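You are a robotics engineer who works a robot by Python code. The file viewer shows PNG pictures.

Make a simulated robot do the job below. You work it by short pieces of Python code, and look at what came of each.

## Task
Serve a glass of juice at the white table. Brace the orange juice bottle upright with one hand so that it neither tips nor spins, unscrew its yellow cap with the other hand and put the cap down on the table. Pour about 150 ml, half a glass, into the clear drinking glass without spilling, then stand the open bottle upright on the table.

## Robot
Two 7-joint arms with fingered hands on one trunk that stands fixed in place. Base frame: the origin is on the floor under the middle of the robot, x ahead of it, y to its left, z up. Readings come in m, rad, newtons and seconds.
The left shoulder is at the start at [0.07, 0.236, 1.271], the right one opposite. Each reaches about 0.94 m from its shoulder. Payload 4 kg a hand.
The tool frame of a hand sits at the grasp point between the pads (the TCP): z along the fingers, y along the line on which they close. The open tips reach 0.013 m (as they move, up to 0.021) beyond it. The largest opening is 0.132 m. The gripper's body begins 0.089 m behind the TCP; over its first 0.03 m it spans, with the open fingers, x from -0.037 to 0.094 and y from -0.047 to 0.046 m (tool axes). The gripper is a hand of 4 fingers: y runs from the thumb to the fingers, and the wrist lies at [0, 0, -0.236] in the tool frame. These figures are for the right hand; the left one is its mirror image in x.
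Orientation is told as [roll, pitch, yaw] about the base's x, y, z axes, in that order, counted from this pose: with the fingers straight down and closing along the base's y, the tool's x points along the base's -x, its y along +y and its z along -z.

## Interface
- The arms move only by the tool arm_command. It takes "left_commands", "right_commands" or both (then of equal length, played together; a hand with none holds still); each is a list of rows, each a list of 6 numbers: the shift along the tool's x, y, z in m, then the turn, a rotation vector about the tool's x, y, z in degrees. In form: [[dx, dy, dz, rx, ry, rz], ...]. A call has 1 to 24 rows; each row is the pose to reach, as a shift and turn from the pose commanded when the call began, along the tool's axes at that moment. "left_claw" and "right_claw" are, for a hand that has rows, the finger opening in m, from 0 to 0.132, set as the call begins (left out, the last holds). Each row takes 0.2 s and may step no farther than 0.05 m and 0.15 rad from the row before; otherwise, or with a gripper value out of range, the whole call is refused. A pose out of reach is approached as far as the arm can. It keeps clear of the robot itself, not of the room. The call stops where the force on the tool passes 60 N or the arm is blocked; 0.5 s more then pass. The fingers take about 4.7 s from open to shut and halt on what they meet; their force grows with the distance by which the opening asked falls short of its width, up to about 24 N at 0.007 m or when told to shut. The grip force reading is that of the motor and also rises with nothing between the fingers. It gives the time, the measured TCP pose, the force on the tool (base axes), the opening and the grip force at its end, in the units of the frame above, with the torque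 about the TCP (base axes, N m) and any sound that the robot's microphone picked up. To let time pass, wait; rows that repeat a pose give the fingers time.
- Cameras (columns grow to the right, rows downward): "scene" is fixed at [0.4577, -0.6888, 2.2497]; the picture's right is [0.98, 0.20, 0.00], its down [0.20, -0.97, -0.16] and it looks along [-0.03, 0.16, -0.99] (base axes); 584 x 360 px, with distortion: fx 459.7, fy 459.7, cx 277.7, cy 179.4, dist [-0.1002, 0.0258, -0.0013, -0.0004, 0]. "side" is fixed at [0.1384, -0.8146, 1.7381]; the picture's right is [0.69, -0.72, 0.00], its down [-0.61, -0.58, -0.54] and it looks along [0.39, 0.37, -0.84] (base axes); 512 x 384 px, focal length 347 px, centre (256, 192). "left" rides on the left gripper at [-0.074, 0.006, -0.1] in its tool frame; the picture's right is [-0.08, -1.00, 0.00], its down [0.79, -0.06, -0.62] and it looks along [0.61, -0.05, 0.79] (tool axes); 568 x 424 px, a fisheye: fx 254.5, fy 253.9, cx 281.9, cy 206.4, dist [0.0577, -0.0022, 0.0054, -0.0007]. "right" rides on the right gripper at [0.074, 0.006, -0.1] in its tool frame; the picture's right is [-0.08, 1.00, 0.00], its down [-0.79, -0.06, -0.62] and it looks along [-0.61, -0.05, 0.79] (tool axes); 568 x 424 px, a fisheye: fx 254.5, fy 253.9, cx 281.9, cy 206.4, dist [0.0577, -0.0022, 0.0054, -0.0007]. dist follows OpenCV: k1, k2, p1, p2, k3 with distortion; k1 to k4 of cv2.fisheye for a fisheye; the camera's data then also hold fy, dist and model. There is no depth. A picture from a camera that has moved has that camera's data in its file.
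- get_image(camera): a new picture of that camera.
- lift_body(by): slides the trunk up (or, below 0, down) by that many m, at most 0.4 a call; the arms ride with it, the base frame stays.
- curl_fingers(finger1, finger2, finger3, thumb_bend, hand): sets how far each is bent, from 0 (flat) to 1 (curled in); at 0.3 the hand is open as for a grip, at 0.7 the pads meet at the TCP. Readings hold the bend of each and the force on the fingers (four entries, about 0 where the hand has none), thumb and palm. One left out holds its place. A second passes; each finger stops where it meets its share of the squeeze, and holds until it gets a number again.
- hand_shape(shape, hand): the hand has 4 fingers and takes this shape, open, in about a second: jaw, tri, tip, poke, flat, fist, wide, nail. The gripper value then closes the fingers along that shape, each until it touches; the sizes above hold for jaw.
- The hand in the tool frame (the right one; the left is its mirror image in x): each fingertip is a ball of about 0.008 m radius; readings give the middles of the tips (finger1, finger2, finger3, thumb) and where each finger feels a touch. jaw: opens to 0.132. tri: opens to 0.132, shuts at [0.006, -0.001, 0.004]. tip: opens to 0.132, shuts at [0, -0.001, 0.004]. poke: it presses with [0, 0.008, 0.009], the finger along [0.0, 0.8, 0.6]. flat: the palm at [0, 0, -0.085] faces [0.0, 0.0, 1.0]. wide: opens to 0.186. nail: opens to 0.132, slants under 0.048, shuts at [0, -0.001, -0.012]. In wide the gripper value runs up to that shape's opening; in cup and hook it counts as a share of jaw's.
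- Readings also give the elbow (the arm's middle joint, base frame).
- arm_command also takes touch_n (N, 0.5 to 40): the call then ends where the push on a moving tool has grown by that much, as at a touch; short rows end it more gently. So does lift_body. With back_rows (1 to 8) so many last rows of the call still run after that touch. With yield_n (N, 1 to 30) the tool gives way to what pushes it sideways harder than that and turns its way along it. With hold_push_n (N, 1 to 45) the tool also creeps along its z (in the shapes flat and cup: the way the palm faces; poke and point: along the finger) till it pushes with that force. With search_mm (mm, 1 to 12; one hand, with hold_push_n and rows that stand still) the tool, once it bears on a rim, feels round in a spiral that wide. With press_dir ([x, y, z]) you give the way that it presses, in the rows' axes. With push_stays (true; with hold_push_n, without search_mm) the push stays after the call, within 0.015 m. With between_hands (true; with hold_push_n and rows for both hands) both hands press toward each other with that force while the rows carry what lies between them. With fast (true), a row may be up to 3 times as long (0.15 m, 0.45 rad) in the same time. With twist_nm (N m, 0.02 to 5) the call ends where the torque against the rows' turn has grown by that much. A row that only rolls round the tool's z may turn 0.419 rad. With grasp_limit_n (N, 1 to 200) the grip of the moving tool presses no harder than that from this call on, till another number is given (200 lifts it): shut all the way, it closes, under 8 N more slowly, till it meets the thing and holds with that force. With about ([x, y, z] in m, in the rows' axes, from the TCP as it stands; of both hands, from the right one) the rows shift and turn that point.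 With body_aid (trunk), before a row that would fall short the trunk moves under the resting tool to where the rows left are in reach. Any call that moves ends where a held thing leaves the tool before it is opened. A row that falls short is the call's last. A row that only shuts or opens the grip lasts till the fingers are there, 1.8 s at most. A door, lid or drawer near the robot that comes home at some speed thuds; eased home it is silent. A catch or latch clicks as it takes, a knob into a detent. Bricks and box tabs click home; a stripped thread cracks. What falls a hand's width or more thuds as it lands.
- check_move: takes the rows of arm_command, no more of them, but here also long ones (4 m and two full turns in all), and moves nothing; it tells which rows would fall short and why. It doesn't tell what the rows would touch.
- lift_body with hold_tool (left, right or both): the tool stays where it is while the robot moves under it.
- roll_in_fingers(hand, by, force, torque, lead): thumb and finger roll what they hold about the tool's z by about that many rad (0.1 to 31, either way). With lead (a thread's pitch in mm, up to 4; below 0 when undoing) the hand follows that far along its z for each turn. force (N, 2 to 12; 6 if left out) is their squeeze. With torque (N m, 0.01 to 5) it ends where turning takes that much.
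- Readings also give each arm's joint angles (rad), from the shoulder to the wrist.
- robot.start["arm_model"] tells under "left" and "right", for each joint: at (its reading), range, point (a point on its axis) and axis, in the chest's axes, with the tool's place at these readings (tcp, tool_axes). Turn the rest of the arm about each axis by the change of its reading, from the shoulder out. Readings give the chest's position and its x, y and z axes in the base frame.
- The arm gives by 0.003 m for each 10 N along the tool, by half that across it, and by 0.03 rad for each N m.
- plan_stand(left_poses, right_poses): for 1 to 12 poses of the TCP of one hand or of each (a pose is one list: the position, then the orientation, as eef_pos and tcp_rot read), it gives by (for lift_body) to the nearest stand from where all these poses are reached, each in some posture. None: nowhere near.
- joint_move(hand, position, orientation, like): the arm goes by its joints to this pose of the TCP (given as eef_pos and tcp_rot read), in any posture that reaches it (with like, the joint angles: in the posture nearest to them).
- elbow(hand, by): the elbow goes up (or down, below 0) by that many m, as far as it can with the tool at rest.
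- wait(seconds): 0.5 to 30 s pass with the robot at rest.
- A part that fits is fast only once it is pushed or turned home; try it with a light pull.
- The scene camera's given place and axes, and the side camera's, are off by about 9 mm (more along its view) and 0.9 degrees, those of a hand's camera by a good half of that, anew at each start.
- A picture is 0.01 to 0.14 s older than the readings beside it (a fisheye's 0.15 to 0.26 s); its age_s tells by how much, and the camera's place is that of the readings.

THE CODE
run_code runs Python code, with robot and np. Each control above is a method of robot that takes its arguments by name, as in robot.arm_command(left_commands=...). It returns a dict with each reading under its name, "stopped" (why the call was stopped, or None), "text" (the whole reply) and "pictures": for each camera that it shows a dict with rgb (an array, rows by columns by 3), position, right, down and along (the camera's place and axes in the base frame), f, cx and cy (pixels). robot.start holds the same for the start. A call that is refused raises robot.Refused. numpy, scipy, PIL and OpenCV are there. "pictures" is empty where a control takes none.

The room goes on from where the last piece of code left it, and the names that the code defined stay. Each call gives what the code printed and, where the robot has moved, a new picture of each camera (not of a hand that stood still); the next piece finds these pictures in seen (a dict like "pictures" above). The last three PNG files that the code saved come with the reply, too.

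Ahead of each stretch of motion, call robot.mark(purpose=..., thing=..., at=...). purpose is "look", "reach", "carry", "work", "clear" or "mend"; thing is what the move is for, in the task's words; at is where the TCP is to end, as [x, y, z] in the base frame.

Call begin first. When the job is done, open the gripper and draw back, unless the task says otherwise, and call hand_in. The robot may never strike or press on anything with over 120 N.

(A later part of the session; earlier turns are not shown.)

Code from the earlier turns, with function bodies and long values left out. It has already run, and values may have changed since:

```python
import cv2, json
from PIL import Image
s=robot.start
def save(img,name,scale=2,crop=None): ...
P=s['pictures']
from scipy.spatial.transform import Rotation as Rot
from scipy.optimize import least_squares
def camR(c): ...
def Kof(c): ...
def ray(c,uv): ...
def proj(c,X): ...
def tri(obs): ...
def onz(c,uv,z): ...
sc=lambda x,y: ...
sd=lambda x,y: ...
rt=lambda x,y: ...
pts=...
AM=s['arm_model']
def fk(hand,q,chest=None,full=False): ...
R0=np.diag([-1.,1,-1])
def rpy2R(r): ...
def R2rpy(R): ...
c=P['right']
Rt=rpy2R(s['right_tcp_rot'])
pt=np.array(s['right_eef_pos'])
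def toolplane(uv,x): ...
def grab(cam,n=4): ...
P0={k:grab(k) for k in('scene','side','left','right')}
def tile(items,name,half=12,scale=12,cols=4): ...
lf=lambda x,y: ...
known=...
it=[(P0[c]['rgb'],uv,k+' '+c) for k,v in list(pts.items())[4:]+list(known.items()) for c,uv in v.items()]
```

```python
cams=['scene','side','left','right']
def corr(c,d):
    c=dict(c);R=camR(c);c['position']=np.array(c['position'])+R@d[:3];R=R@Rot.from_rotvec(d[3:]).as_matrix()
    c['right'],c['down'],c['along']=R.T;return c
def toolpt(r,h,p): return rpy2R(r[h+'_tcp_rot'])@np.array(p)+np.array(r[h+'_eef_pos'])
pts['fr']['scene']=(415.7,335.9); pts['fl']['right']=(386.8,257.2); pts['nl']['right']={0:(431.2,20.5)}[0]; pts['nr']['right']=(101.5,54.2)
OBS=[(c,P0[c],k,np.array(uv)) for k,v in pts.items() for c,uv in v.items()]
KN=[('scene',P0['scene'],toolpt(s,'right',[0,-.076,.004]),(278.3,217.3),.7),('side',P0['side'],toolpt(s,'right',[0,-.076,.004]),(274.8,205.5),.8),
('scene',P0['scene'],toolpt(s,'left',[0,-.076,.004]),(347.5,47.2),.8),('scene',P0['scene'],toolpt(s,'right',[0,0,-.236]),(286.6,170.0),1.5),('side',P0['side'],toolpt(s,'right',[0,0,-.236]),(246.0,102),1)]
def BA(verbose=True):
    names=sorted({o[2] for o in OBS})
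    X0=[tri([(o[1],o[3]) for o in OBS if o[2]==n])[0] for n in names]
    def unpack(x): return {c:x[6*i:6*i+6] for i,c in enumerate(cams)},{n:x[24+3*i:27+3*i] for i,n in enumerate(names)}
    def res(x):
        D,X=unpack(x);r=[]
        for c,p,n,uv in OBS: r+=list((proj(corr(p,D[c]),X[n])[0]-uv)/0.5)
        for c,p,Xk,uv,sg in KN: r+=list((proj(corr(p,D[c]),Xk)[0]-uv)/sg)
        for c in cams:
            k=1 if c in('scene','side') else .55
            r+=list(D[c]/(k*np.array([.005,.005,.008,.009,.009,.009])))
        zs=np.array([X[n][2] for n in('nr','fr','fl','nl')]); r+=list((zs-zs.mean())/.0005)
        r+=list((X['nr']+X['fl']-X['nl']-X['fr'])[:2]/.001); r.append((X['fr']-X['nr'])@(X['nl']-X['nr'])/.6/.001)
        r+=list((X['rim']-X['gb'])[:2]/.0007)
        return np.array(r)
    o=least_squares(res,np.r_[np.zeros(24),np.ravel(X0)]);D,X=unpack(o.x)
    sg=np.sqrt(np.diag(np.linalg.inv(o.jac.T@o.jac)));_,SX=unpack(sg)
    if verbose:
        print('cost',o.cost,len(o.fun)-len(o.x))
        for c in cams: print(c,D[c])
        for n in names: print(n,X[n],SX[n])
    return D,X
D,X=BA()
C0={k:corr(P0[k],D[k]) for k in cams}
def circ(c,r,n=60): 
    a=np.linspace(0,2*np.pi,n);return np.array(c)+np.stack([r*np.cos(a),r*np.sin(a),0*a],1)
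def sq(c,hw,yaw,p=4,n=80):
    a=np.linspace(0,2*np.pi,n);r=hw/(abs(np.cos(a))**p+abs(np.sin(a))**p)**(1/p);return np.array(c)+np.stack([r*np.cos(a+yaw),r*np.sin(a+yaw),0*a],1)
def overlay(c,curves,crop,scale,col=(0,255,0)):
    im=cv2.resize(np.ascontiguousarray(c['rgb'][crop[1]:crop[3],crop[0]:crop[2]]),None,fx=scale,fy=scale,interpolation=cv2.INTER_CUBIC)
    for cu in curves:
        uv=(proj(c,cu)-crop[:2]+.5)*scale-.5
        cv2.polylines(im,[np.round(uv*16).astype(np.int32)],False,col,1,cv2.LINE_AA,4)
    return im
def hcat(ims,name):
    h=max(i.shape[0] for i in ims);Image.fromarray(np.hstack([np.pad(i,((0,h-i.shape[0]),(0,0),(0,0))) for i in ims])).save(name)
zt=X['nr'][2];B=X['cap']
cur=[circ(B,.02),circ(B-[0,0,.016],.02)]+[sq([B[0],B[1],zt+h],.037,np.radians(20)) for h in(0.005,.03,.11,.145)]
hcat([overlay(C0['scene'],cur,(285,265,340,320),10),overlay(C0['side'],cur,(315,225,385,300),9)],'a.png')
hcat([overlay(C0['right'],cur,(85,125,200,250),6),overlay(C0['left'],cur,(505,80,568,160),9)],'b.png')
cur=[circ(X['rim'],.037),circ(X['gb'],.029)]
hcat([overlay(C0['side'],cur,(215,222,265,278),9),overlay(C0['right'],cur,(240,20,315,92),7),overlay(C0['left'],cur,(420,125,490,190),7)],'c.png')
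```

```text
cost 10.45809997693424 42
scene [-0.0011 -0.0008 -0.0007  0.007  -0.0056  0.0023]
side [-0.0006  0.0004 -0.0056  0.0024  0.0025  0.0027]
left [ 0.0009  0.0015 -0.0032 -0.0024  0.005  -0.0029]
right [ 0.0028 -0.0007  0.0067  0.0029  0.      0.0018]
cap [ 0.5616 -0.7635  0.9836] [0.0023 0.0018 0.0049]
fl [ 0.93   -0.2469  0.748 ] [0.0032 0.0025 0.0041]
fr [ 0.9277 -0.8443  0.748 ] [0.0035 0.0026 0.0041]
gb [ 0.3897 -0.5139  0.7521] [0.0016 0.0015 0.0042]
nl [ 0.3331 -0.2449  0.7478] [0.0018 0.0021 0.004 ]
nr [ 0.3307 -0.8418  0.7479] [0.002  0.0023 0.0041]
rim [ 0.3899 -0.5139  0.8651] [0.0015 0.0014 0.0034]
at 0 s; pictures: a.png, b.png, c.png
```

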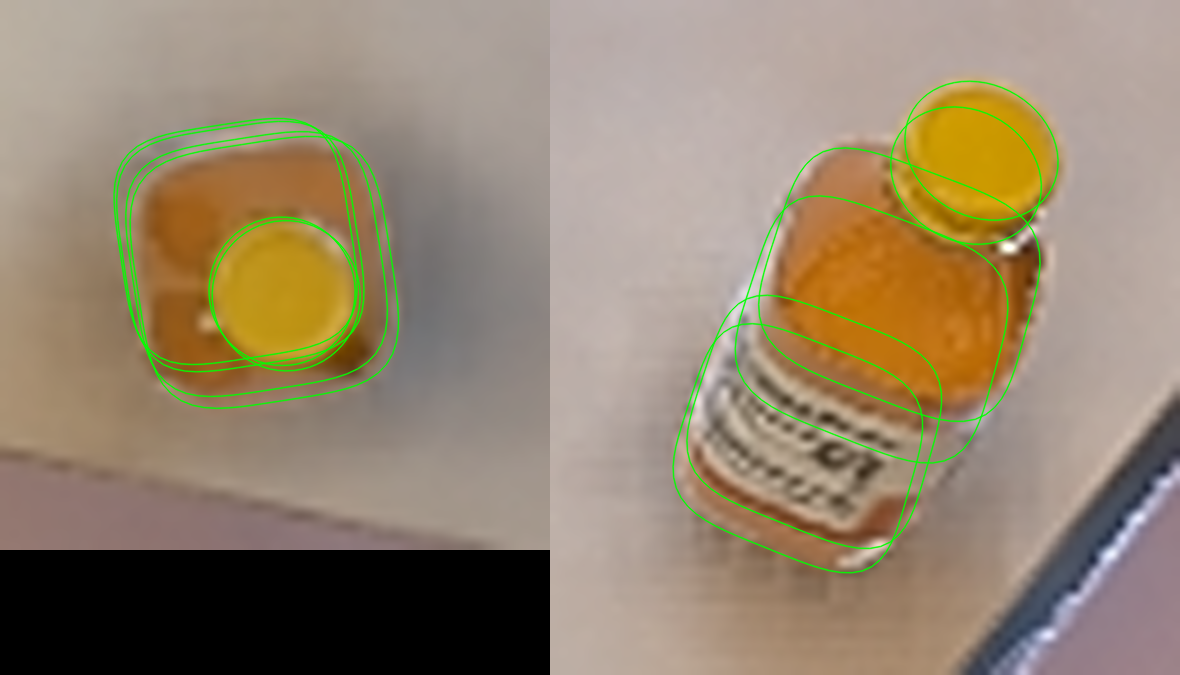

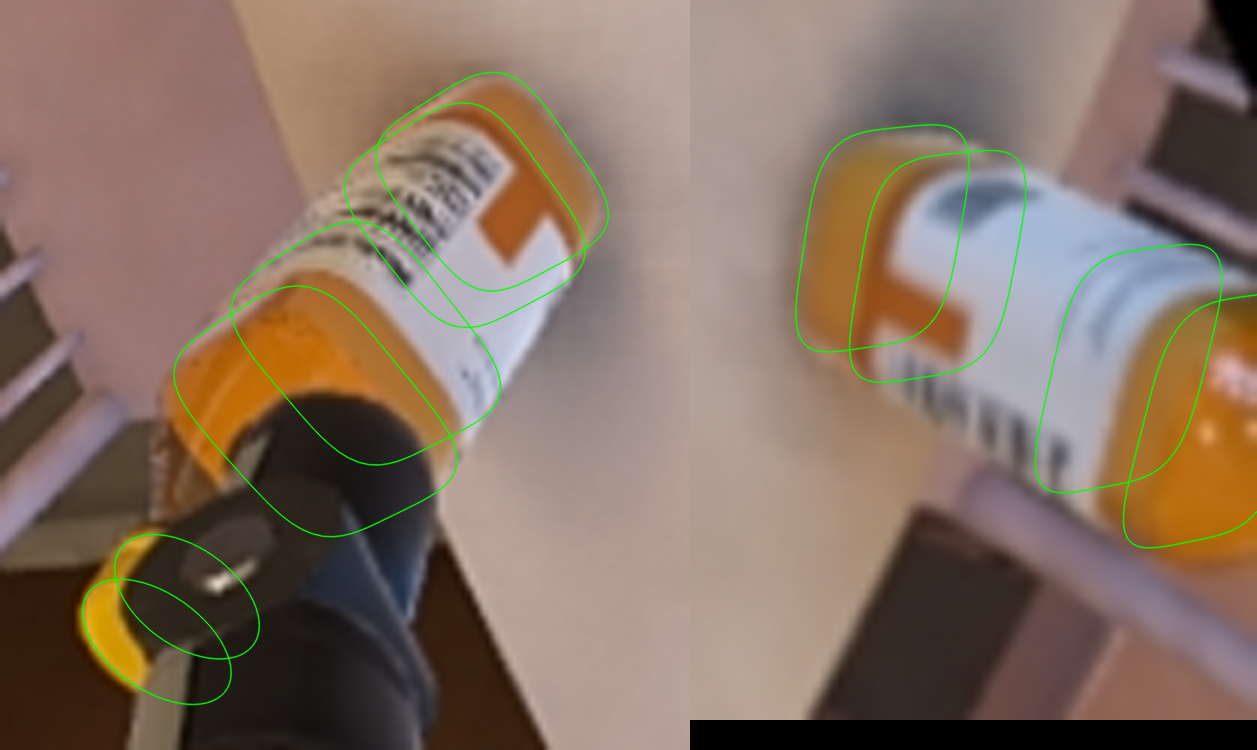

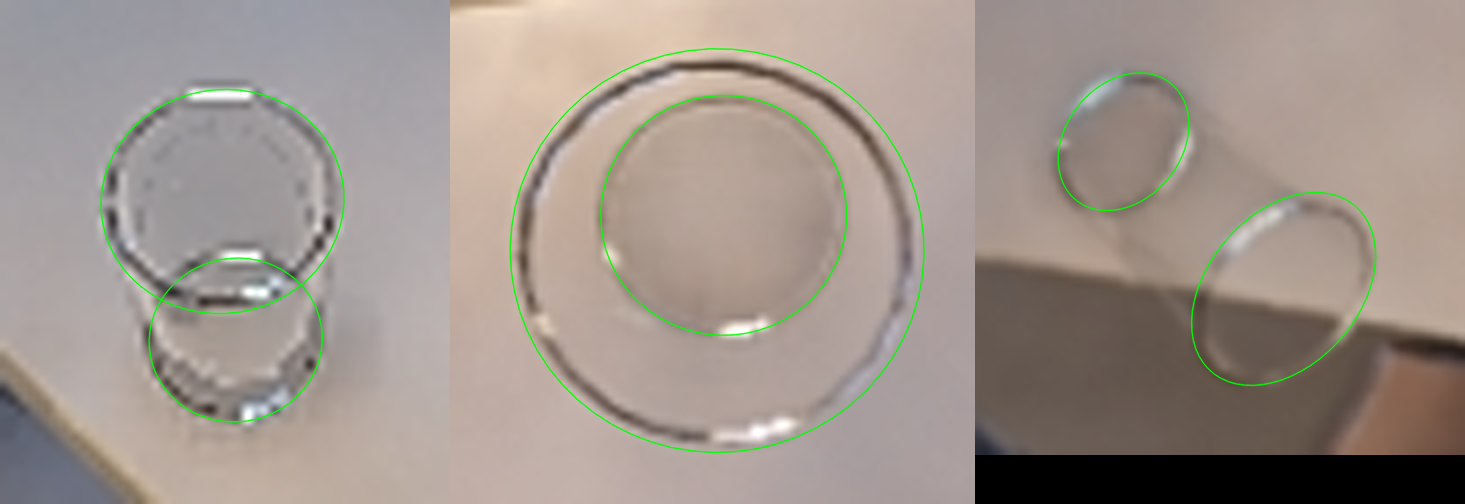

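```python
def sideR(yaw,pitch=0,roll=0):
    y,p=np.radians([yaw,pitch]);z=np.array([np.cos(y)*np.cos(p),np.sin(y)*np.cos(p),-np.sin(p)]);yy=np.array([np.sin(y),-np.cos(y),0]);x=np.cross(yy,z)
    R=np.array([x,yy,z]).T
    return Rot.from_rotvec(np.radians(roll)*np.array([np.cos(y),np.sin(y),0])).as_matrix()@R
def ik(h,p,R,q0,dz=0,w=0.02):
    rg=np.array(AM[h]['range']);ch=np.array(s['chest position'])+[0,0,dz];q0=np.clip(q0,rg[:,0]+.031,rg[:,1]-.031)
    def f(q):
        pp,RR=fk(h,q,ch);return np.r_[(pp-p)*10,Rot.from_matrix(RR@R.T).as_rotvec()*2,w*(q-q0)]
    o=least_squares(f,q0,bounds=(rg[:,0]+.03,rg[:,1]-.03),max_nfev=60);return o.x,np.linalg.norm(o.fun[:6])
def ikall(h,p,R,dz,n=10):
    rg=np.array(AM[h]['range']);rs=np.random.RandomState(0);out=[]
    for i in range(n):
        q0=np.array(s[h+'_joint angles']) if i==0 else rs.uniform(rg[:,0],rg[:,1])
        q,e=ik(h,p,R,q0,dz)
        if e<.02: out.append((q,fk(h,q,np.array(s['chest position'])+[0,0,dz],True)[2][3],np.min(np.minimum(q-rg[:,0],rg[:,1]-q))))
    return out
import time
t0=time.time()
B=np.array([0.562,-0.7635])
for yaw,pitch in[(20,0),(20,15),(20,30),(-70,0),(-70,25)]:
  for dz in(0,-.1,-.2):
    R=sideR(yaw,pitch);p=np.r_[B,.85]+R[:,2]*.01
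    o=ikall('right',p,R,dz,4)
    print(yaw,pitch,dz,len(o),*( (np.round(o[0][0],2),np.round(o[0][1],2)) if o else ()))
  print(robot.plan_stand(right_poses=[list(p)+list(R2rpy(R))]))
print(time.time()-t0)
```

```text
20 0 0 0
20 0 -0.1 0
20 0 -0.2 2 [ 0.65  1.19 -0.62  0.37 -0.36  1.29  2.5 ] [ 0.18 -0.55  0.97]
solution.py:74: UserWarning: Gimbal lock detected. Setting third angle to zero since it is not possible to uniquely determine all angles.
{'stopped': None, 'text': 'by: -0.4', 'by': -0.4, 'pictures': {}}
20 15 0 0
20 15 -0.1 0
20 15 -0.2 2 [ 0.78  1.32 -0.81  0.53 -0.61  1.09  2.41] [ 0.16 -0.57  1.01]
{'stopped': None, 'text': 'by: -0.3', 'by': -0.3, 'pictures': {}}
20 30 0 0
20 30 -0.1 3 [ 0.99  1.19 -1.36  0.35 -0.42  1.11  2.55] [ 0.21 -0.55  1.09]
20 30 -0.2 2 [ 1.36  1.32 -1.46  0.48 -0.85  0.98  2.32] [ 0.19 -0.56  1.05]
{'stopped': None, 'text': 'by: -0.3', 'by': -0.3, 'pictures': {}}
-70 0 0 1 [ 0.75  0.08  1.6   0.82 -0.31  0.41  0.65] [ 0.3  -0.29  1.02]
-70 0 -0.1 1 [ 0.84 -0.08  1.51  1.23 -0.17  0.16  0.68] [ 0.33 -0.24  0.94]
-70 0 -0.2 1 [ 0.91 -0.14  1.37  1.47 -0.01 -0.04  0.66] [ 0.35 -0.22  0.86]
{'stopped': None, 'text': 'by: -0.2', 'by': -0.2, 'pictures': {}}
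-70 25 0 2 [ 1.01 -0.01  1.71  1.13  0.08 -0.06  0.46] [ 0.36 -0.26  1.08]
-70 25 -0.1 2 [ 1.14 -0.09  1.59  1.38  0.24 -0.21  0.36] [ 0.39 -0.24  1.02]
-70 25 -0.2 3 [-0.94  2.54 -0.2   1.48 -0.69 -0.44 -1.12] [ 0.32 -0.44  1.21]
{'stopped': None, 'text': 'by: -0.2', 'by': -0.2, 'pictures': {}}
2.995159387588501
at 0 s; pictures: scene, side
```

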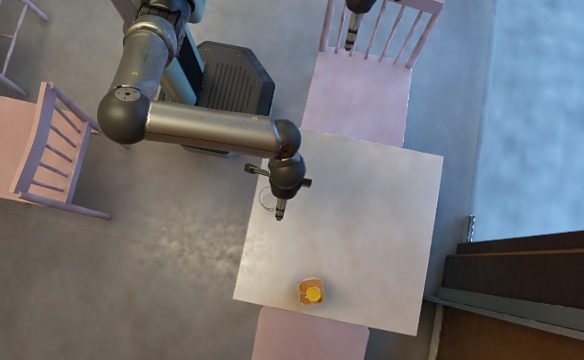

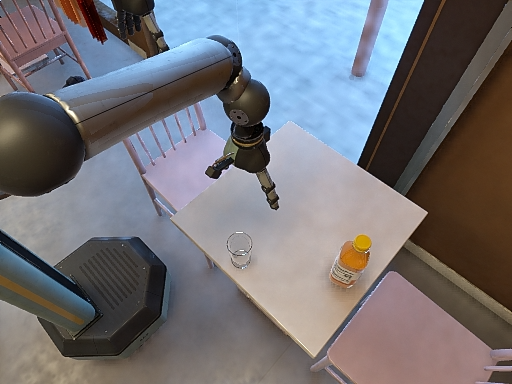

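```python
import warnings; warnings.filterwarnings('ignore')
save(P0['left']['rgb'],'a.png',2.5)
save(P0['scene']['rgb'],'b.png',6,(0,60,150,240))
for z in(.85,.9,.95,1.0):
    print(z,'rear chair',onz(C0['scene'],(47,83),z),onz(C0['scene'],(17,195),z),'left chair',onz(C0['scene'],(442,4),z),onz(C0['left'],(110,108),z))
print(tri([(C0['scene'],np.array([110,217])),(C0['left'],np.array([356,208]))]))
```

```text
0.85 rear chair [-0.4137 -0.2856  0.85  ] [-0.403  -0.6658  0.85  ] left chair [0.8275 0.2508 0.85  ] [0.4538 0.2663 0.85  ]
0.9 rear chair [-0.3826 -0.3     0.9   ] [-0.3723 -0.6666  0.9   ] left chair [0.8142 0.2172 0.9   ] [0.4686 0.2296 0.9   ]
0.95 rear chair [-0.3516 -0.3144  0.95  ] [-0.3416 -0.6674  0.95  ] left chair [0.801  0.1837 0.95  ] [0.4833 0.1928 0.95  ]
1.0 rear chair [-0.3205 -0.3288  1.    ] [-0.311  -0.6682  1.    ] left chair [0.7878 0.1502 1.    ] [0.498  0.1561 1.    ]
(array([-0.413 , -0.6602,  0.0026]), [array([0.1, 0.1]), array([-0.1,  0.1])])
at 0 s; pictures: a.png, b.png
```

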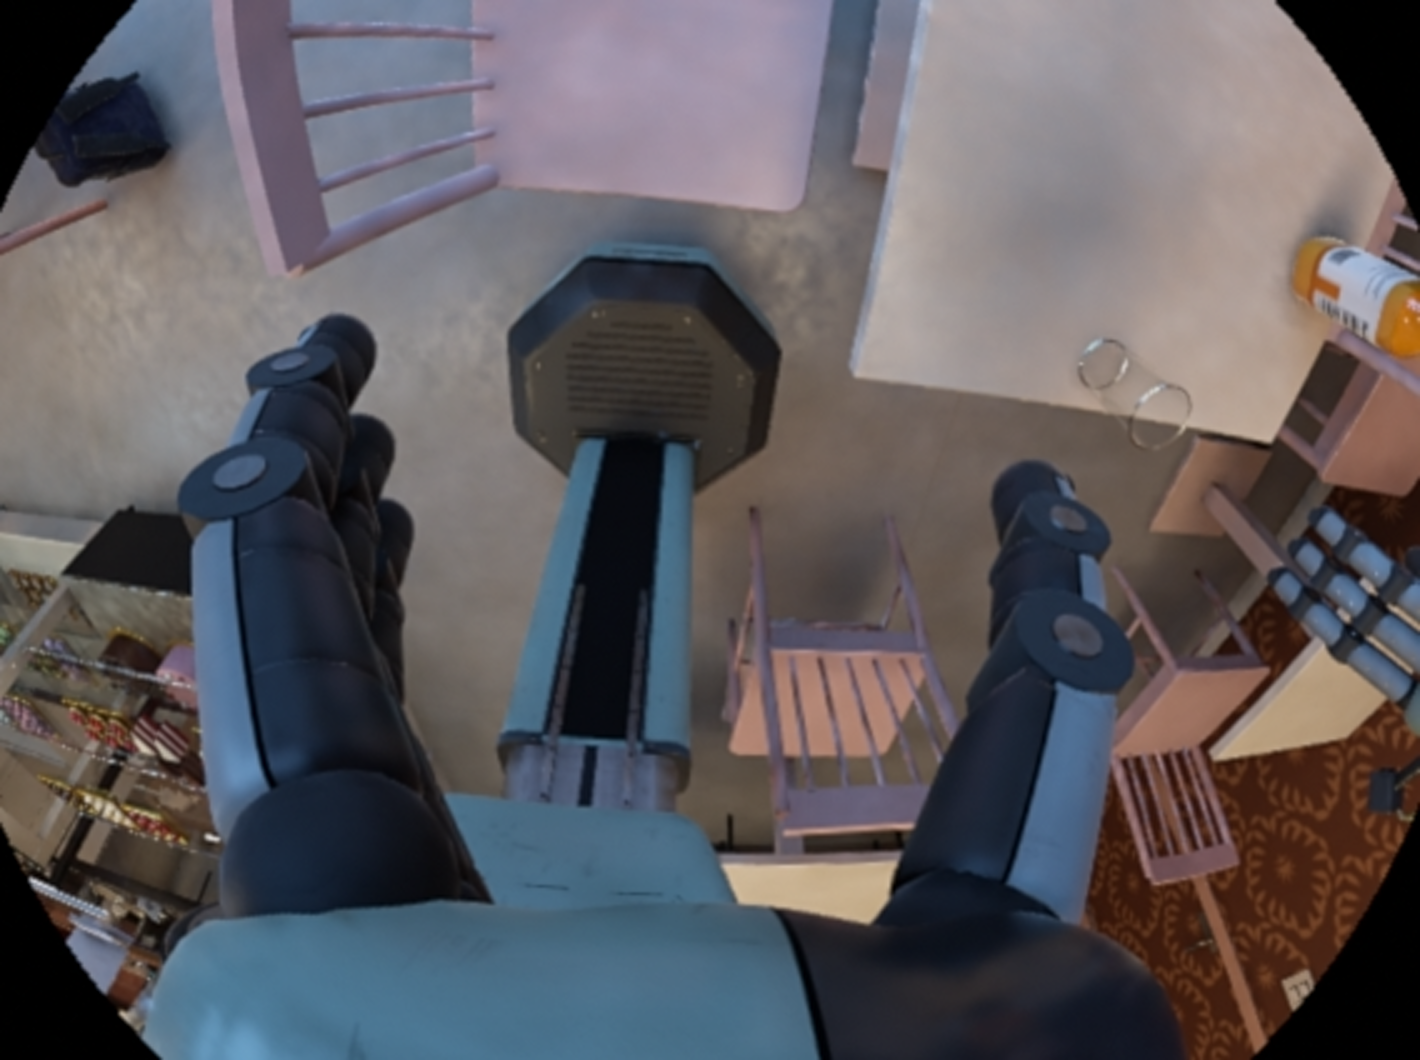

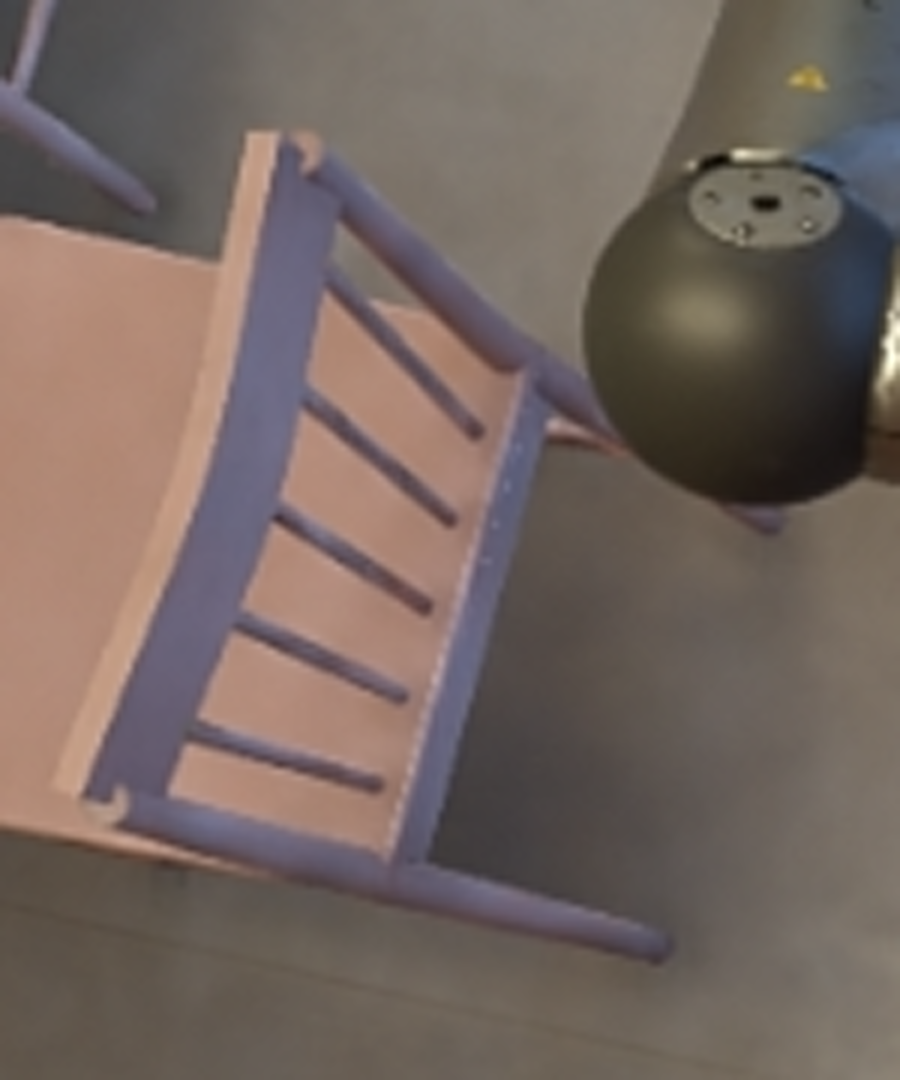

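```python
from scipy.spatial.transform import Slerp
from scipy.interpolate import CubicSpline, PchipInterpolator
def pose(r,h): return np.array(r[h+'_eef_pos']),rpy2R(r[h+'_tcp_rot'])
def torows(p0,Rr,path): return [[float(v) for v in np.r_[Rr.T@(p-p0),np.degrees(Rot.from_matrix(Rr.T@R).as_rotvec())]] for p,R in path]
def smooth(wps,n=None,dp=0.035,dr=0.12,ease=True):
    ps=np.array([w[0] for w in wps]);Rs=Rot.from_matrix([w[1] for w in wps])
    seg=[max(np.linalg.norm(ps[i+1]-ps[i])/dp,(Rs[i].inv()*Rs[i+1]).magnitude()/dr,1e-3) for i in range(len(ps)-1)]
    u=np.r_[0,np.cumsum(seg)]
    if n is None: n=int(np.ceil(u[-1]))+(2 if ease else 0)
    v=np.ones(n)
    if ease and n>=4: v[0]=v[-1]=.35; v[1]=v[-2]=.75
    t=np.clip(np.cumsum(v)/v.sum()*u[-1],0,u[-1])
    return list(zip(PchipInterpolator(u,ps)(t),Slerp(u,Rs)(t).as_matrix()))
def simpath(h,path,q,dz=0,every=4):
    rg=np.array(AM[h]['range'])
    for i,(p,R) in enumerate(path):
        d=dz if np.isscalar(dz) else dz[i]
        mid=rg.mean(1);hr=(rg[:,1]-rg[:,0])/2
        q,e=ik(h,p,R,q-0.15*((q-mid)/hr)**5,d)
        if i%every==0 or i==len(path)-1 or e>.01:
            pts_=fk(h,q,np.array(s['chest position'])+[0,0,d],True)[2]
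            print(i,np.round(q,2),'err %.3f'%e,'elb',np.round(pts_[3],2),'j5',np.round(pts_[4],2),'wr',np.round(pts_[5],2))
    return q
p0,Rr0=pose(s,'right');q0=np.array(s['right_joint angles'])
print('A')
RA=sideR(20,10);gA=np.r_[B,.84];pre=gA-RA[:,2]*.10+[0,0,.26]
path=smooth([(p0,Rr0),(pre,RA)],dr=.14)
print(len(path),np.degrees(Rot.from_matrix(RA@Rr0.T).as_rotvec()))
q=simpath('right',path,q0)
print(robot.check_move(right_commands=torows(p0,Rr0,path[-24:]))['text'])
print('B')
RB=sideR(-70,12);pre=gA-RB[:,2]*.08+[0,0,.06]
path=smooth([(p0,Rr0),(pre,RB),(gA,RB)],dr=.14)
print(len(path),np.degrees(Rot.from_matrix(RB@Rr0.T).as_rotvec()))
q=simpath('right',path,q0)
print(robot.check_move(right_commands=torows(p0,Rr0,path[-24:]))['text'])
```

```text
A
23 [ 105.273    18.6918 -125.2128]
0 [-0.19  2.26 -0.    1.77 -1.17  0.64  0.44] err 0.000 elb [ 0.14 -0.5   1.48] j5 [ 0.42 -0.48  1.41] wr [ 0.43 -0.53  1.35]
4 [-0.35  2.21 -0.09  1.36 -1.16  1.05  0.47] err 0.000 elb [ 0.17 -0.52  1.45] j5 [ 0.43 -0.6   1.4 ] wr [ 0.44 -0.65  1.34]
8 [-0.62  2.15 -0.17  0.94 -0.99  1.56  0.72] err 0.000 elb [ 0.2  -0.53  1.4 ] j5 [ 0.41 -0.71  1.35] wr [ 0.41 -0.77  1.3 ]
12 [-0.89  1.94  0.12  0.6  -0.73  1.8   1.31] err 0.000 elb [ 0.19 -0.56  1.33] j5 [ 0.35 -0.79  1.29] wr [ 0.36 -0.85  1.25]
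16 [-1.12  1.67  0.69  0.58 -0.29  1.65  2.19] err 0.005 elb [ 0.13 -0.58  1.27] j5 [ 0.27 -0.82  1.23] wr [ 0.3  -0.88  1.2 ]
17 [-1.12  1.6   0.76  0.64 -0.22  1.56  2.37] err 0.024 elb [ 0.11 -0.58  1.27] j5 [ 0.25 -0.82  1.22] wr [ 0.29 -0.88  1.19]
18 [-0.44  1.54  0.11  0.66 -0.05  1.5   2.62] err 0.015 elb [ 0.1  -0.58  1.25] j5 [ 0.23 -0.82  1.2 ] wr [ 0.28 -0.89  1.18]
20 [-0.44  1.5   0.3   0.64 -0.49  1.36  2.44] err 0.001 elb [ 0.09 -0.58  1.24] j5 [ 0.22 -0.83  1.21] wr [ 0.26 -0.88  1.16]
22 [-0.39  1.47  0.39  0.63 -0.69  1.24  2.38] err 0.000 elb [ 0.09 -0.58  1.24] j5 [ 0.22 -0.83  1.21] wr [ 0.25 -0.88  1.16]
right hand would fall short: row 19 (row 19: joint 1 at its end (1 is at the shoulder); short by 0.014 m and 0.122 rad; another posture of the arm reaches the last pose; with body_aid the robot looks for a place from which the rows are in reach)
right fingertips at the last pose, as now bent (base frame): [[0.502, -0.863, 1.141], [0.498, -0.864, 1.119], [0.494, -0.865, 1.096], [0.446, -0.724, 1.119]]
B
21 [-73.3531  51.2276  90.3717]
0 [-0.22  2.3   0.02  1.81 -1.16  0.61  0.41] err 0.000 elb [ 0.15 -0.49  1.49] j5 [ 0.42 -0.47  1.41] wr [ 0.44 -0.51  1.35]
4 [-0.51  2.54  0.1   1.77 -1.17  0.48  0.17] err 0.000 elb [ 0.24 -0.43  1.51] j5 [ 0.48 -0.39  1.36] wr [ 0.49 -0.45  1.31]
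8 [-0.84  2.54  0.29  1.71 -1.38  0.07 -0.1 ] err 0.000 elb [ 0.31 -0.43  1.44] j5 [ 0.52 -0.36  1.27] wr [ 0.51 -0.41  1.22]
12 [-1.12  2.54  0.29  1.65 -1.38 -0.4  -0.33] err 0.067 elb [ 0.35 -0.43  1.37] j5 [ 0.51 -0.37  1.15] wr [ 0.49 -0.42  1.1 ]
13 [-1.12  2.54  0.2   1.68 -1.27 -0.5  -0.42] err 0.191 elb [ 0.34 -0.43  1.37] j5 [ 0.49 -0.38  1.13] wr [ 0.47 -0.44  1.08]
14 [-1.12  2.54  0.11  1.69 -1.14 -0.6  -0.54] err 0.318 elb [ 0.34 -0.43  1.37] j5 [ 0.48 -0.4   1.12] wr [ 0.46 -0.46  1.07]
15 [-1.12  2.44  0.1   1.69 -1.02 -0.77 -0.77] err 0.441 elb [ 0.32 -0.46  1.36] j5 [ 0.46 -0.43  1.11] wr [ 0.44 -0.48  1.05]
16 [-1.12  2.14  0.2   1.7  -0.71 -1.08 -1.38] err 0.516 elb [ 0.26 -0.53  1.33] j5 [ 0.42 -0.49  1.1 ] wr [ 0.41 -0.51  1.02]
17 [-1.12  2.1   0.16  1.65 -0.52 -1.05 -1.54] err 0.612 elb [ 0.25 -0.53  1.32] j5 [ 0.4  -0.52  1.09] wr [ 0.41 -0.53  1.01]
18 [-1.12  2.09  0.1   1.59 -0.38 -0.96 -1.63] err 0.762 elb [ 0.24 -0.54  1.32] j5 [ 0.4  -0.54  1.08] wr [ 0.41 -0.55  1.01]
19 [-1.12  2.07  0.08  1.55 -0.3  -0.88 -1.69] err 0.905 elb [ 0.24 -0.54  1.32] j5 [ 0.39 -0.56  1.08] wr [ 0.41 -0.57  1.01]
20 [-1.12  2.06  0.07  1.53 -0.27 -0.85 -1.71] err 0.977 elb [ 0.23 -0.54  1.32] j5 [ 0.39 -0.57  1.08] wr [ 0.41 -0.58  1.01]
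right hand would fall short: row 14, 15, 16, 17, 18, 19, 20, 21 (row 14: joint 1, 2 at its end (1 is at the shoulder); short by 0.019 m and 0.122 rad; another posture of the arm reaches the last pose; with body_aid the robot looks for a place from which the rows are in reach)
right fingertips at the last pose, as now bent (base frame): [[0.494, -0.797, 0.863], [0.492, -0.793, 0.841], [0.491, -0.788, 0.818], [0.632, -0.741, 0.841]]
at 0 s; pictures: scene, side
```

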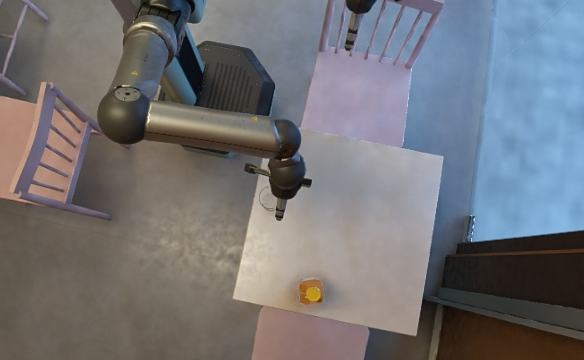

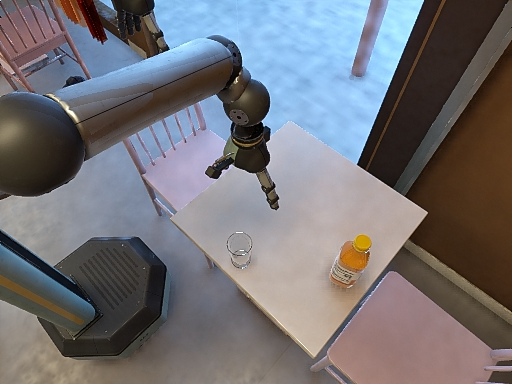

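```python
def swivel(h,p,R,dz,n=40,top=8):
    o=ikall(h,p,R,dz,n); o.sort(key=lambda a:-a[2]); out=[]
    for q,e,m in o:
        if all(np.linalg.norm(q-b)>.35 for b in out):
            out.append(q); print('   ',np.round(q,2),'elb',np.round(e,2),'margin %.2f'%m)
        if len(out)>=top: break
    return out
for nm,p,R,dz in[('pre',gA-RA[:,2]*.09,RA,-.25),('grasp',gA+RA[:,2]*.01,RA,-.25),('brace0',np.array([.40,-.36,.84]),sideR(0,10),-.15),('brace20',np.array([.40,-.36,.84]),sideR(20,10),-.15),('brace20 low',np.array([.40,-.35,.84]),sideR(20,10),-.25),
   ('pourF',np.array([.40,-.385,.86]),sideR(0,10,75),-.15),('pourT',np.array([.40,-.645,.86]),sideR(0,10,-75),-.15)]:
    print(nm); swivel('right',p,R,dz,24,6)
def downR(yaw): return rpy2R([0,0,np.radians(yaw)])
for p,dz in[((.39,-.36,.978),-.15),((.39,-.36,1.02),-.15),((.485,-.285,.76),-.15),((.39,-.34,1.02),-.25),((.485,-.285,.76),-.25)]:
    print('L',p,dz); swivel('left',np.array(p),downR(0),dz,16,3)
```

```text
pre
    [ 0.08  1.46 -0.06  0.56 -0.78  1.24  2.29] elb [ 0.1  -0.58  0.98] margin 0.52
    [ 0.43  1.45 -0.4   0.48 -0.87  1.27  2.2 ] elb [ 0.12 -0.58  0.99] margin 0.45
    [-0.57  1.43  0.5   0.72 -0.44  1.21  2.59] elb [ 0.08 -0.58  0.98] margin 0.42
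    [ 0.19  1.41 -0.66  0.49  0.84  1.27 -2.61] elb [ 0.11 -0.58  0.95] margin 0.39
    [-0.16  1.44 -0.3   0.61  0.7   1.23 -2.75] elb [ 0.09 -0.58  0.96] margin 0.25
    [-0.4   1.45 -0.03  0.67  0.57  1.22 -2.86] elb [ 0.08 -0.58  0.97] margin 0.14
grasp
    [ 0.68  1.35 -0.61  0.58 -0.65  1.08  2.39] elb [ 0.15 -0.57  0.97] margin 0.54
    [ 0.47  1.38 -0.5   0.69 -0.41  1.08  2.61] elb [ 0.13 -0.57  0.96] margin 0.39
    [ 0.96  1.3  -0.84  0.4  -0.85  1.12  2.2 ] elb [ 0.18 -0.56  0.97] margin 0.37
    [ 0.83  1.31 -1.37  0.47  0.79  1.11 -2.65] elb [ 0.16 -0.56  0.95] margin 0.35
    [ 1.15  0.82  1.94  0.52 -0.72 -1.74  0.43] elb [ 0.26 -0.51  0.92] margin 0.26
    [ 1.03  0.93  1.94  0.28 -0.89 -1.61  0.61] elb [ 0.22 -0.53  0.92] margin 0.25
brace0
    [-0.35  1.5  -1.12  2.46  1.39 -0.2   2.2 ] elb [ 0.06 -0.58  1.07] margin 0.05
    [ 2.52  1.66  2.3   2.46  1.36 -0.2   2.2 ] elb [ 0.06 -0.58  1.07] margin 0.05
    [-0.76 -0.1   0.68  2.48 -0.61 -0.14  2.03] elb [-0.15 -0.22  0.85] margin 0.03
    [-1.04  0.39  0.36  2.48  0.04 -0.13  2.09] elb [-0.19 -0.38  0.93] margin 0.03
    [-1.12  1.36 -0.25  2.47  1.19 -0.18  2.19] elb [ 0.01 -0.57  1.06] margin 0.03
brace20
    [-0.2   1.75 -1.26  2.3   1.17  0.1   2.55] elb [ 0.09 -0.58  1.15] margin 0.21
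    [-0.66  0.14  0.88  2.31 -0.98  0.13  2.18] elb [-0.12 -0.31  0.84] margin 0.20
    [-0.93  0.4   0.7   2.33 -0.53  0.18  2.25] elb [-0.16 -0.39  0.91] margin 0.18
    [-0.96  1.88 -0.67  2.29  1.44  0.04  2.58] elb [ 0.16 -0.57  1.15] margin 0.03
    [ 2.03  2.54 -2.54  2.34 -0.21  0.2   2.32] elb [-0.16 -0.45  0.98] margin 0.03
    [2.18 1.26 2.47 2.29 1.44 0.04 2.58] elb [ 0.16 -0.57  1.15] margin 0.03
brace20 low
pourF
    [-0.84  0.17  0.72  2.35 -0.52  0.18 -2.81] elb [-0.17 -0.32  0.88] margin 0.16
    [ 0.45  1.65 -1.92  2.32  1.34  0.06 -2.51] elb [ 0.06 -0.58  1.11] margin 0.13
    [ 0.17  1.64 -1.66  2.31  1.36  0.06 -2.5 ] elb [ 0.07 -0.58  1.11] margin 0.11
    [-0.12  1.64 -1.39  2.31  1.38  0.05 -2.5 ] elb [ 0.08 -0.58  1.12] margin 0.08
    [ 2.54  1.48  2.21  2.31  1.44  0.04 -2.5 ] elb [ 0.09 -0.58  1.12] margin 0.03
    [ 2.94  1.5   1.84  2.31  1.39  0.05 -2.5 ] elb [ 0.08 -0.58  1.12] margin 0.03
pourT
    [-0.44  0.27  1.17  1.87 -0.83  0.13  0.85] elb [-0.06 -0.36  0.82] margin 0.63
    [-0.67  0.38  1.    1.9  -0.51  0.21  0.99] elb [-0.11 -0.39  0.87] margin 0.48
    [-0.83  0.48  0.9   1.91 -0.26  0.24  1.1 ] elb [-0.14 -0.42  0.91] margin 0.32
    [ 0.53  1.77 -1.93  1.8   1.35 -0.11  1.78] elb [ 0.04 -0.58  1.15] margin 0.11
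    [ 0.16  1.76 -1.64  1.79  1.44 -0.16  1.8 ] elb [ 0.06 -0.58  1.15] margin 0.03
    [ 0.06  0.17  1.55  1.79 -1.44 -0.16  0.64] elb [ 0.09 -0.33  0.79] margin 0.03
L (0.39, -0.36, 0.978) -0.15
L (0.39, -0.36, 1.02) -0.15
L (0.485, -0.285, 0.76) -0.15
L (0.39, -0.34, 1.02) -0.25
L (0.485, -0.285, 0.76) -0.25
at 0 s; pictures: none, as the robot has not moved
```

```python
def leftR(yaw,pitch): return sideR(yaw,pitch)@np.diag([-1.,-1,1])
qL0=np.array(s['left_joint angles'])
def best(h,p,R,dz,seeds):
    b=None
    for q0 in seeds:
        q,e=ik(h,p,R,q0,dz,w=.003)
        if b is None or e<b[1]: b=(q,e)
        if e<.005: break
    return b
t0=time.time()
seeds=[qL0,np.array([1.5,-.3,-1.5,1.2,0,0,0]),np.array([1.,-.3,-1.5,1.2,0,0,-2])]
for dz in(-.15,0,.15):
    print('vertical',dz,[ (y,round(best('left',np.array([.37,y,.978]),downR(0),dz,seeds)[1],3)) for y in(-.14,-.17,-.2,-.23,-.26)])
for cx,cy in[(.40,-.29),(.46,-.29)]:
  for dz in(-.2,-.1,0):
    for pitch in(20,35,50):
        ok=[yaw for yaw in range(-180,10,10) if best('left',np.array([cx,cy,.974]),leftR(yaw,pitch),dz,seeds[:2])[1]<.005]
        print(cx,cy,dz,pitch,ok[:1],ok[-1:],len(ok))
print(time.time()-t0)
```

```text
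vertical -0.15 [(-0.14, np.float64(0.0)), (-0.17, np.float64(0.0)), (-0.2, np.float64(0.0)), (-0.23, np.float64(0.097)), (-0.26, np.float64(0.255))]
vertical 0 [(-0.14, np.float64(0.0)), (-0.17, np.float64(0.0)), (-0.2, np.float64(0.0)), (-0.23, np.float64(0.146)), (-0.26, np.float64(0.308))]
vertical 0.15 [(-0.14, np.float64(0.0)), (-0.17, np.float64(0.0)), (-0.2, np.float64(0.012)), (-0.23, np.float64(0.161)), (-0.26, np.float64(0.316))]
0.4 -0.29 -0.2 20 [-150] [-40] 12
0.4 -0.29 -0.2 35 [-150] [-40] 12
0.4 -0.29 -0.2 50 [-150] [-40] 12
0.4 -0.29 -0.1 20 [-150] [-20] 14
0.4 -0.29 -0.1 35 [-150] [-40] 12
0.4 -0.29 -0.1 50 [-140] [-40] 11
0.4 -0.29 0 20 [-140] [-20] 13
0.4 -0.29 0 35 [-140] [-10] 13
0.4 -0.29 0 50 [-140] [-40] 11
0.46 -0.29 -0.2 20 [-140] [-40] 11
0.46 -0.29 -0.2 35 [-140] [-30] 12
0.46 -0.29 -0.2 50 [-140] [-30] 12
0.46 -0.29 -0.1 20 [-140] [-10] 14
0.46 -0.29 -0.1 35 [-140] [-30] 12
0.46 -0.29 -0.1 50 [-140] [-40] 11
0.46 -0.29 0 20 [-130] [-10] 13
0.46 -0.29 0 35 [-130] [-10] 13
0.46 -0.29 0 50 [-130] [-30] 11
20.660135746002197
at 0 s; pictures: none, as the robot has not moved
```

```python
pL,RL=pose(s,'left')
for cx,cy,dz,pitch in[(.43,-.295,-.1,45),(.43,-.295,-.1,35),(.41,-.295,-.1,45),(.43,-.295,-.15,45)]:
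    c=np.array([cx,cy,.974-dz])
    path=[(c+[0,.03,.03],leftR(-110,pitch))]+[(c,leftR(y,pitch)) for y in range(-140,-25,10)]
    print(cx,cy,dz,pitch,robot.check_move(left_commands=torows(pL,RL,path))['text'].split('\n')[0])
RA=sideR(20,10);gA=np.r_[B,.846]-RA[:,2]*.007;DZ=-.24
pre=gA-RA[:,2]*.075+[0,0,-DZ]
qpre,e=ik('right',pre,RA,np.array([0.2,1.4,-0.2,0.56,-0.6,1.24,2.4]),0,w=.005);print(qpre,e)
for t in np.linspace(0,1,9):
    p,R,pp,_=fk('right',q0+(qpre-q0)*t,full=True);print(np.round(p,3),np.round(R[:,2],2),np.round(pp[3],2))
path=smooth([(pre+[0,0,DZ],RA),(gA,RA)])
qg=simpath('right',path,qpre,DZ,1)
path=smooth([(gA+[0,0,.14],RA),(np.array([.50,-.5,.986]),RA),(np.array([.425,-.30,.95]),RA),(np.array([.425,-.297,.846]),RA)])
qb=simpath('right',path,qg,-.1,2)
```

```text
0.43 -0.295 -0.1 45 every row is in reach
0.43 -0.295 -0.1 35 left hand would fall short: row 13 (row 13: the arm would meet the robot's body; short by 0.0 m and 0.122 rad; another posture of the arm reaches the last pose; with body_aid the robot looks for a place from which the rows are in reach)
0.41 -0.295 -0.1 45 every row is in reach
0.43 -0.295 -0.15 45 every row is in reach
[ 0.1655  1.4457 -0.1489  0.5573 -0.7576  1.2325  2.2992] 2.3919779266441624e-05
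[ 0.43  -0.512  1.116] [ 0. -0. -1.] [ 0.14 -0.5   1.49]
[ 0.464 -0.531  1.13 ] [ 0.14  0.16 -0.98] [ 0.13 -0.52  1.46]
[ 0.492 -0.559  1.145] [ 0.29  0.28 -0.91] [ 0.12 -0.54  1.43]
[ 0.512 -0.594  1.157] [ 0.44  0.38 -0.81] [ 0.11 -0.56  1.4 ]
[ 0.522 -0.635  1.164] [ 0.58  0.43 -0.69] [ 0.1  -0.57  1.37]
[ 0.524 -0.679  1.163] [ 0.7   0.45 -0.56] [ 0.1  -0.58  1.33]
[ 0.517 -0.722  1.153] [ 0.8   0.44 -0.42] [ 0.1  -0.58  1.3 ]
[ 0.504 -0.76   1.131] [ 0.87  0.4  -0.29] [ 0.1  -0.58  1.26]
[ 0.486 -0.791  1.1  ] [ 0.93  0.34 -0.17] [ 0.11 -0.58  1.23]
0 [ 0.18  1.44 -0.16  0.57 -0.74  1.21  2.32] err 0.000 elb [ 0.11 -0.58  0.99] j5 [ 0.24 -0.83  0.96] wr [ 0.28 -0.87  0.9 ]
1 [ 0.22  1.43 -0.2   0.6  -0.68  1.18  2.37] err 0.000 elb [ 0.11 -0.58  0.98] j5 [ 0.25 -0.82  0.95] wr [ 0.29 -0.86  0.9 ]
2 [ 0.3   1.41 -0.29  0.64 -0.6   1.14  2.44] err 0.000 elb [ 0.12 -0.58  0.98] j5 [ 0.27 -0.81  0.94] wr [ 0.31 -0.85  0.89]
3 [ 0.39  1.39 -0.39  0.65 -0.54  1.12  2.49] err 0.000 elb [ 0.12 -0.58  0.98] j5 [ 0.29 -0.8   0.94] wr [ 0.33 -0.85  0.89]
4 [ 0.45  1.39 -0.45  0.65 -0.52  1.11  2.51] err 0.000 elb [ 0.13 -0.57  0.97] j5 [ 0.29 -0.8   0.94] wr [ 0.34 -0.85  0.89]
0 [ 0.32  1.37 -0.19  0.68 -0.74  1.02  2.33] err 0.001 elb [ 0.12 -0.57  1.11] j5 [ 0.29 -0.8   1.08] wr [ 0.34 -0.83  1.03]
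2 [-0.14  1.15  0.66  1.05 -1.06  0.6   2.16] err 0.000 elb [ 0.08 -0.56  1.04] j5 [ 0.26 -0.77  1.08] wr [ 0.33 -0.77  1.03]
4 [-0.26  0.93  0.88  1.43 -1.08  0.39  2.27] err 0.000 elb [ 0.04 -0.53  0.98] j5 [ 0.24 -0.71  1.06] wr [ 0.31 -0.71  1.03]
6 [-0.32  0.77  0.95  1.73 -1.07  0.25  2.37] err 0.000 elb [ 0.02 -0.5   0.95] j5 [ 0.22 -0.65  1.05] wr [ 0.3  -0.64  1.03]
8 [-0.37  0.63  0.97  1.99 -1.06  0.15  2.46] err 0.000 elb [-0.01 -0.46  0.92] j5 [ 0.21 -0.59  1.05] wr [ 0.28 -0.57  1.03]
10 [-0.44  0.46  0.95  2.26 -1.03  0.04  2.51] err 0.000 elb [-0.04 -0.41  0.89] j5 [ 0.18 -0.52  1.04] wr [ 0.25 -0.49  1.02]
12 [-0.52  0.28  0.89  2.48 -1.   -0.05  2.48] err 0.000 elb [-0.08 -0.36  0.88] j5 [ 0.15 -0.45  1.02] wr [ 0.22 -0.42  1.01]
13 [-0.24 -0.01  1.06  2.48 -1.44 -0.07  2.38] err 0.082 elb [ 0.   -0.26  0.83] j5 [ 0.14 -0.43  1.  ] wr [ 0.21 -0.4   0.99]
14 [-0.25 -0.07  1.05  2.48 -1.44 -0.07  2.32] err 0.098 elb [-0.   -0.24  0.83] j5 [ 0.14 -0.42  0.99] wr [ 0.21 -0.39  0.98]
16 [-0.34 -0.17  0.98  2.39 -1.35 -0.11  2.09] err 0.000 elb [-0.03 -0.2   0.84] j5 [ 0.13 -0.41  0.94] wr [ 0.21 -0.38  0.94]
18 [-0.42 -0.18  0.88  2.26 -1.23 -0.07  1.91] err 0.000 elb [-0.05 -0.2   0.85] j5 [ 0.13 -0.4   0.9 ] wr [ 0.21 -0.38  0.89]
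at 0 s; pictures: scene, side
```

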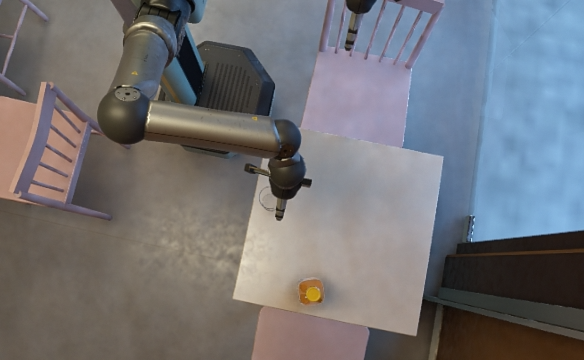

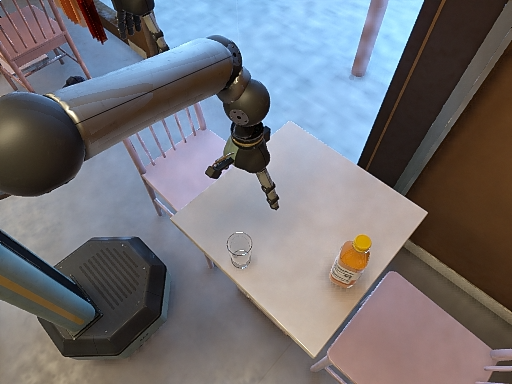

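```python
def show(r,hs=('left','right')):
    print('t',r['t'],'stopped',r['stopped'],'chest z',r['chest position'][2])
    for h in hs:
        print(h,'pos',r[h+'_eef_pos'],'rot',r[h+'_tcp_rot'],'F',r[h+'_ft_force'],'T',r[h+'_ft_torque'],'w',r[h+'_grip_width'],'gf',r[h+'_gripper_force'])
        print('   ff',r[h+'_finger forces'],'tips',r[h+'_fingertips'],'q',r[h+'_joint angles'],'elb',r[h+'_elbow'])
    ex=[k for k in r if k not in s and k!='pictures']
    for k in ex: print('  ',k,r[k])
robot.mark(purpose='reach',thing='orange juice bottle',at=[float(v) for v in gA])
r=robot.joint_move(hand='right',position=[float(v) for v in pre],orientation=[float(v) for v in R2rpy(RA)],like=[float(v) for v in qpre])
show(r)
p,R=pose(r,'right')
P1={k:grab(k,2) for k in('scene','side','right')};r1=r
if r['stopped'] is None and np.linalg.norm(p-pre)<.01 and Rot.from_matrix(R@RA.T).magnitude()<.05:
    r=robot.lift_body(by=DZ);show(r)
```

```text
t 2.8 stopped None chest z 1.2696
left pos [0.5175, -0.0803, 1.2114] rot [0.001, 0.001, 0.0] F [0.3, 0.0, 1.1] T [-0.01, 0.02, 0.0] w 0.1318 gf 0.0
   ff [0.0, 0.1, 0.1, 0.1, 0.1, 0.1] tips [[-0.0225, 0.074, 0.0055], [-0.0004, 0.0741, 0.0052], [0.0231, 0.0743, 0.0044], [0.0, -0.0765, 0.0043]] q [2.498, -0.176, -2.185, 1.316, -1.026, 1.07, -1.639] elb [0.2862, 0.1483, 1.5289]
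right pos [0.4885, -0.7932, 1.0982] rot [-0.014, 1.4, -2.802] F [0.2, -0.6, 0.1] T [0.01, 0.0, 0.01] w 0.1317 gf 0.1
   ff [0.1, 0.0, 0.0, 0.0, 0.0, 0.0] tips [[0.0231, 0.0737, 0.0052], [-0.0002, 0.0744, 0.0047], [-0.0232, 0.0747, 0.0046], [0.0003, -0.0755, 0.0046]] q [0.105, 1.45, -0.087, 0.571, -0.749, 1.234, 2.311] elb [0.1073, -0.58, 1.2287]
t 6.3 stopped None chest z 1.03
left pos [0.5162, -0.0792, 0.9736] rot [0.001, 0.001, 0.0] F [-0.3, 0.2, 0.2] T [-0.02, -0.01, 0.01] w 0.1318 gf 0.1
   ff [0.0, 0.0, 0.0, 0.0, 0.0, 0.0] tips [[-0.0225, 0.074, 0.0055], [-0.0004, 0.0741, 0.0052], [0.0231, 0.0743, 0.0044], [0.0, -0.0765, 0.0043]] q [2.498, -0.18, -2.185, 1.312, -1.025, 1.072, -1.639] elb [0.2872, 0.1486, 1.2903]
right pos [0.4871, -0.7921, 0.861] rot [0.003, 1.397, -2.787] F [0.4, -0.3, 0.1] T [0.01, 0.03, 0.01] w 0.1317 gf 0.0
   ff [0.0, 0.0, 0.1, 0.0, 0.0, 0.0] tips [[0.0231, 0.0737, 0.0052], [-0.0002, 0.0744, 0.0047], [-0.0232, 0.0747, 0.0046], [0.0003, -0.0755, 0.0046]] q [0.188, 1.452, -0.171, 0.555, -0.763, 1.239, 2.295] elb [0.1087, -0.5782, 0.9919]
at 6 s; pictures: scene, right, left, side
```

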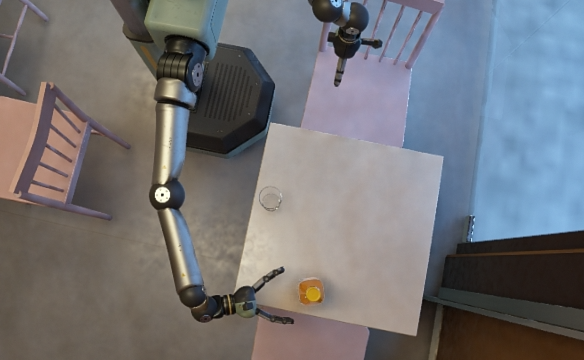

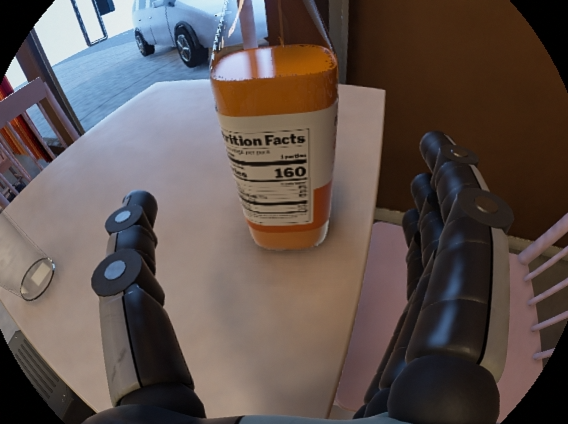

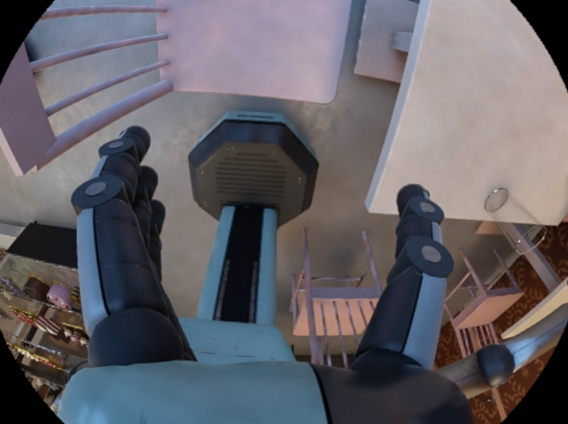

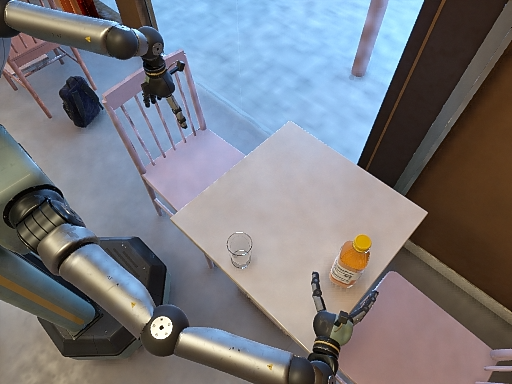

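```python
r2=r;P2={k:grab(k,3) for k in cams}
C2={k:corr(P2[k],D[k]) for k in cams};C1={k:corr(P1[k],D[k]) for k in P1}
save(P1['right']['rgb'],'a.png',2)
it=[]
for nm,C in(('1',C1),('2',C2)):
    for c in('right','left','scene'):
        if c not in C or (c=='scene' and nm=='1'): continue
        for k in X:
            uv=proj(C[c],X[k])[0]
            if c=='scene' and k not in('nl','rim'): continue
            if 0<uv[0]<568 and 0<uv[1]<424: it.append((C[c]['rgb'],uv,nm+k+' '+c))
for rr,C,nm in((r2,C2,'2'),(r1,C1,'1')):
  for h,i in(('right',3),('right',0),('left',3)):
    for c in('scene','side'):
        if nm=='1' and h=='left': continue
        uv=proj(C[c],toolpt(rr,h,rr[h+'_fingertips'][i]))[0]
        if 0<uv[1]<358: it.append((C[c]['rgb'],uv,nm+h[0]+str(i)+c))
tile(it,'b.png',half=22,scale=6,cols=5)
save(P2['right']['rgb'],'c.png',4,(180,0,380,270))
```

```text
at 6 s; pictures: a.png, b.png, c.png
```

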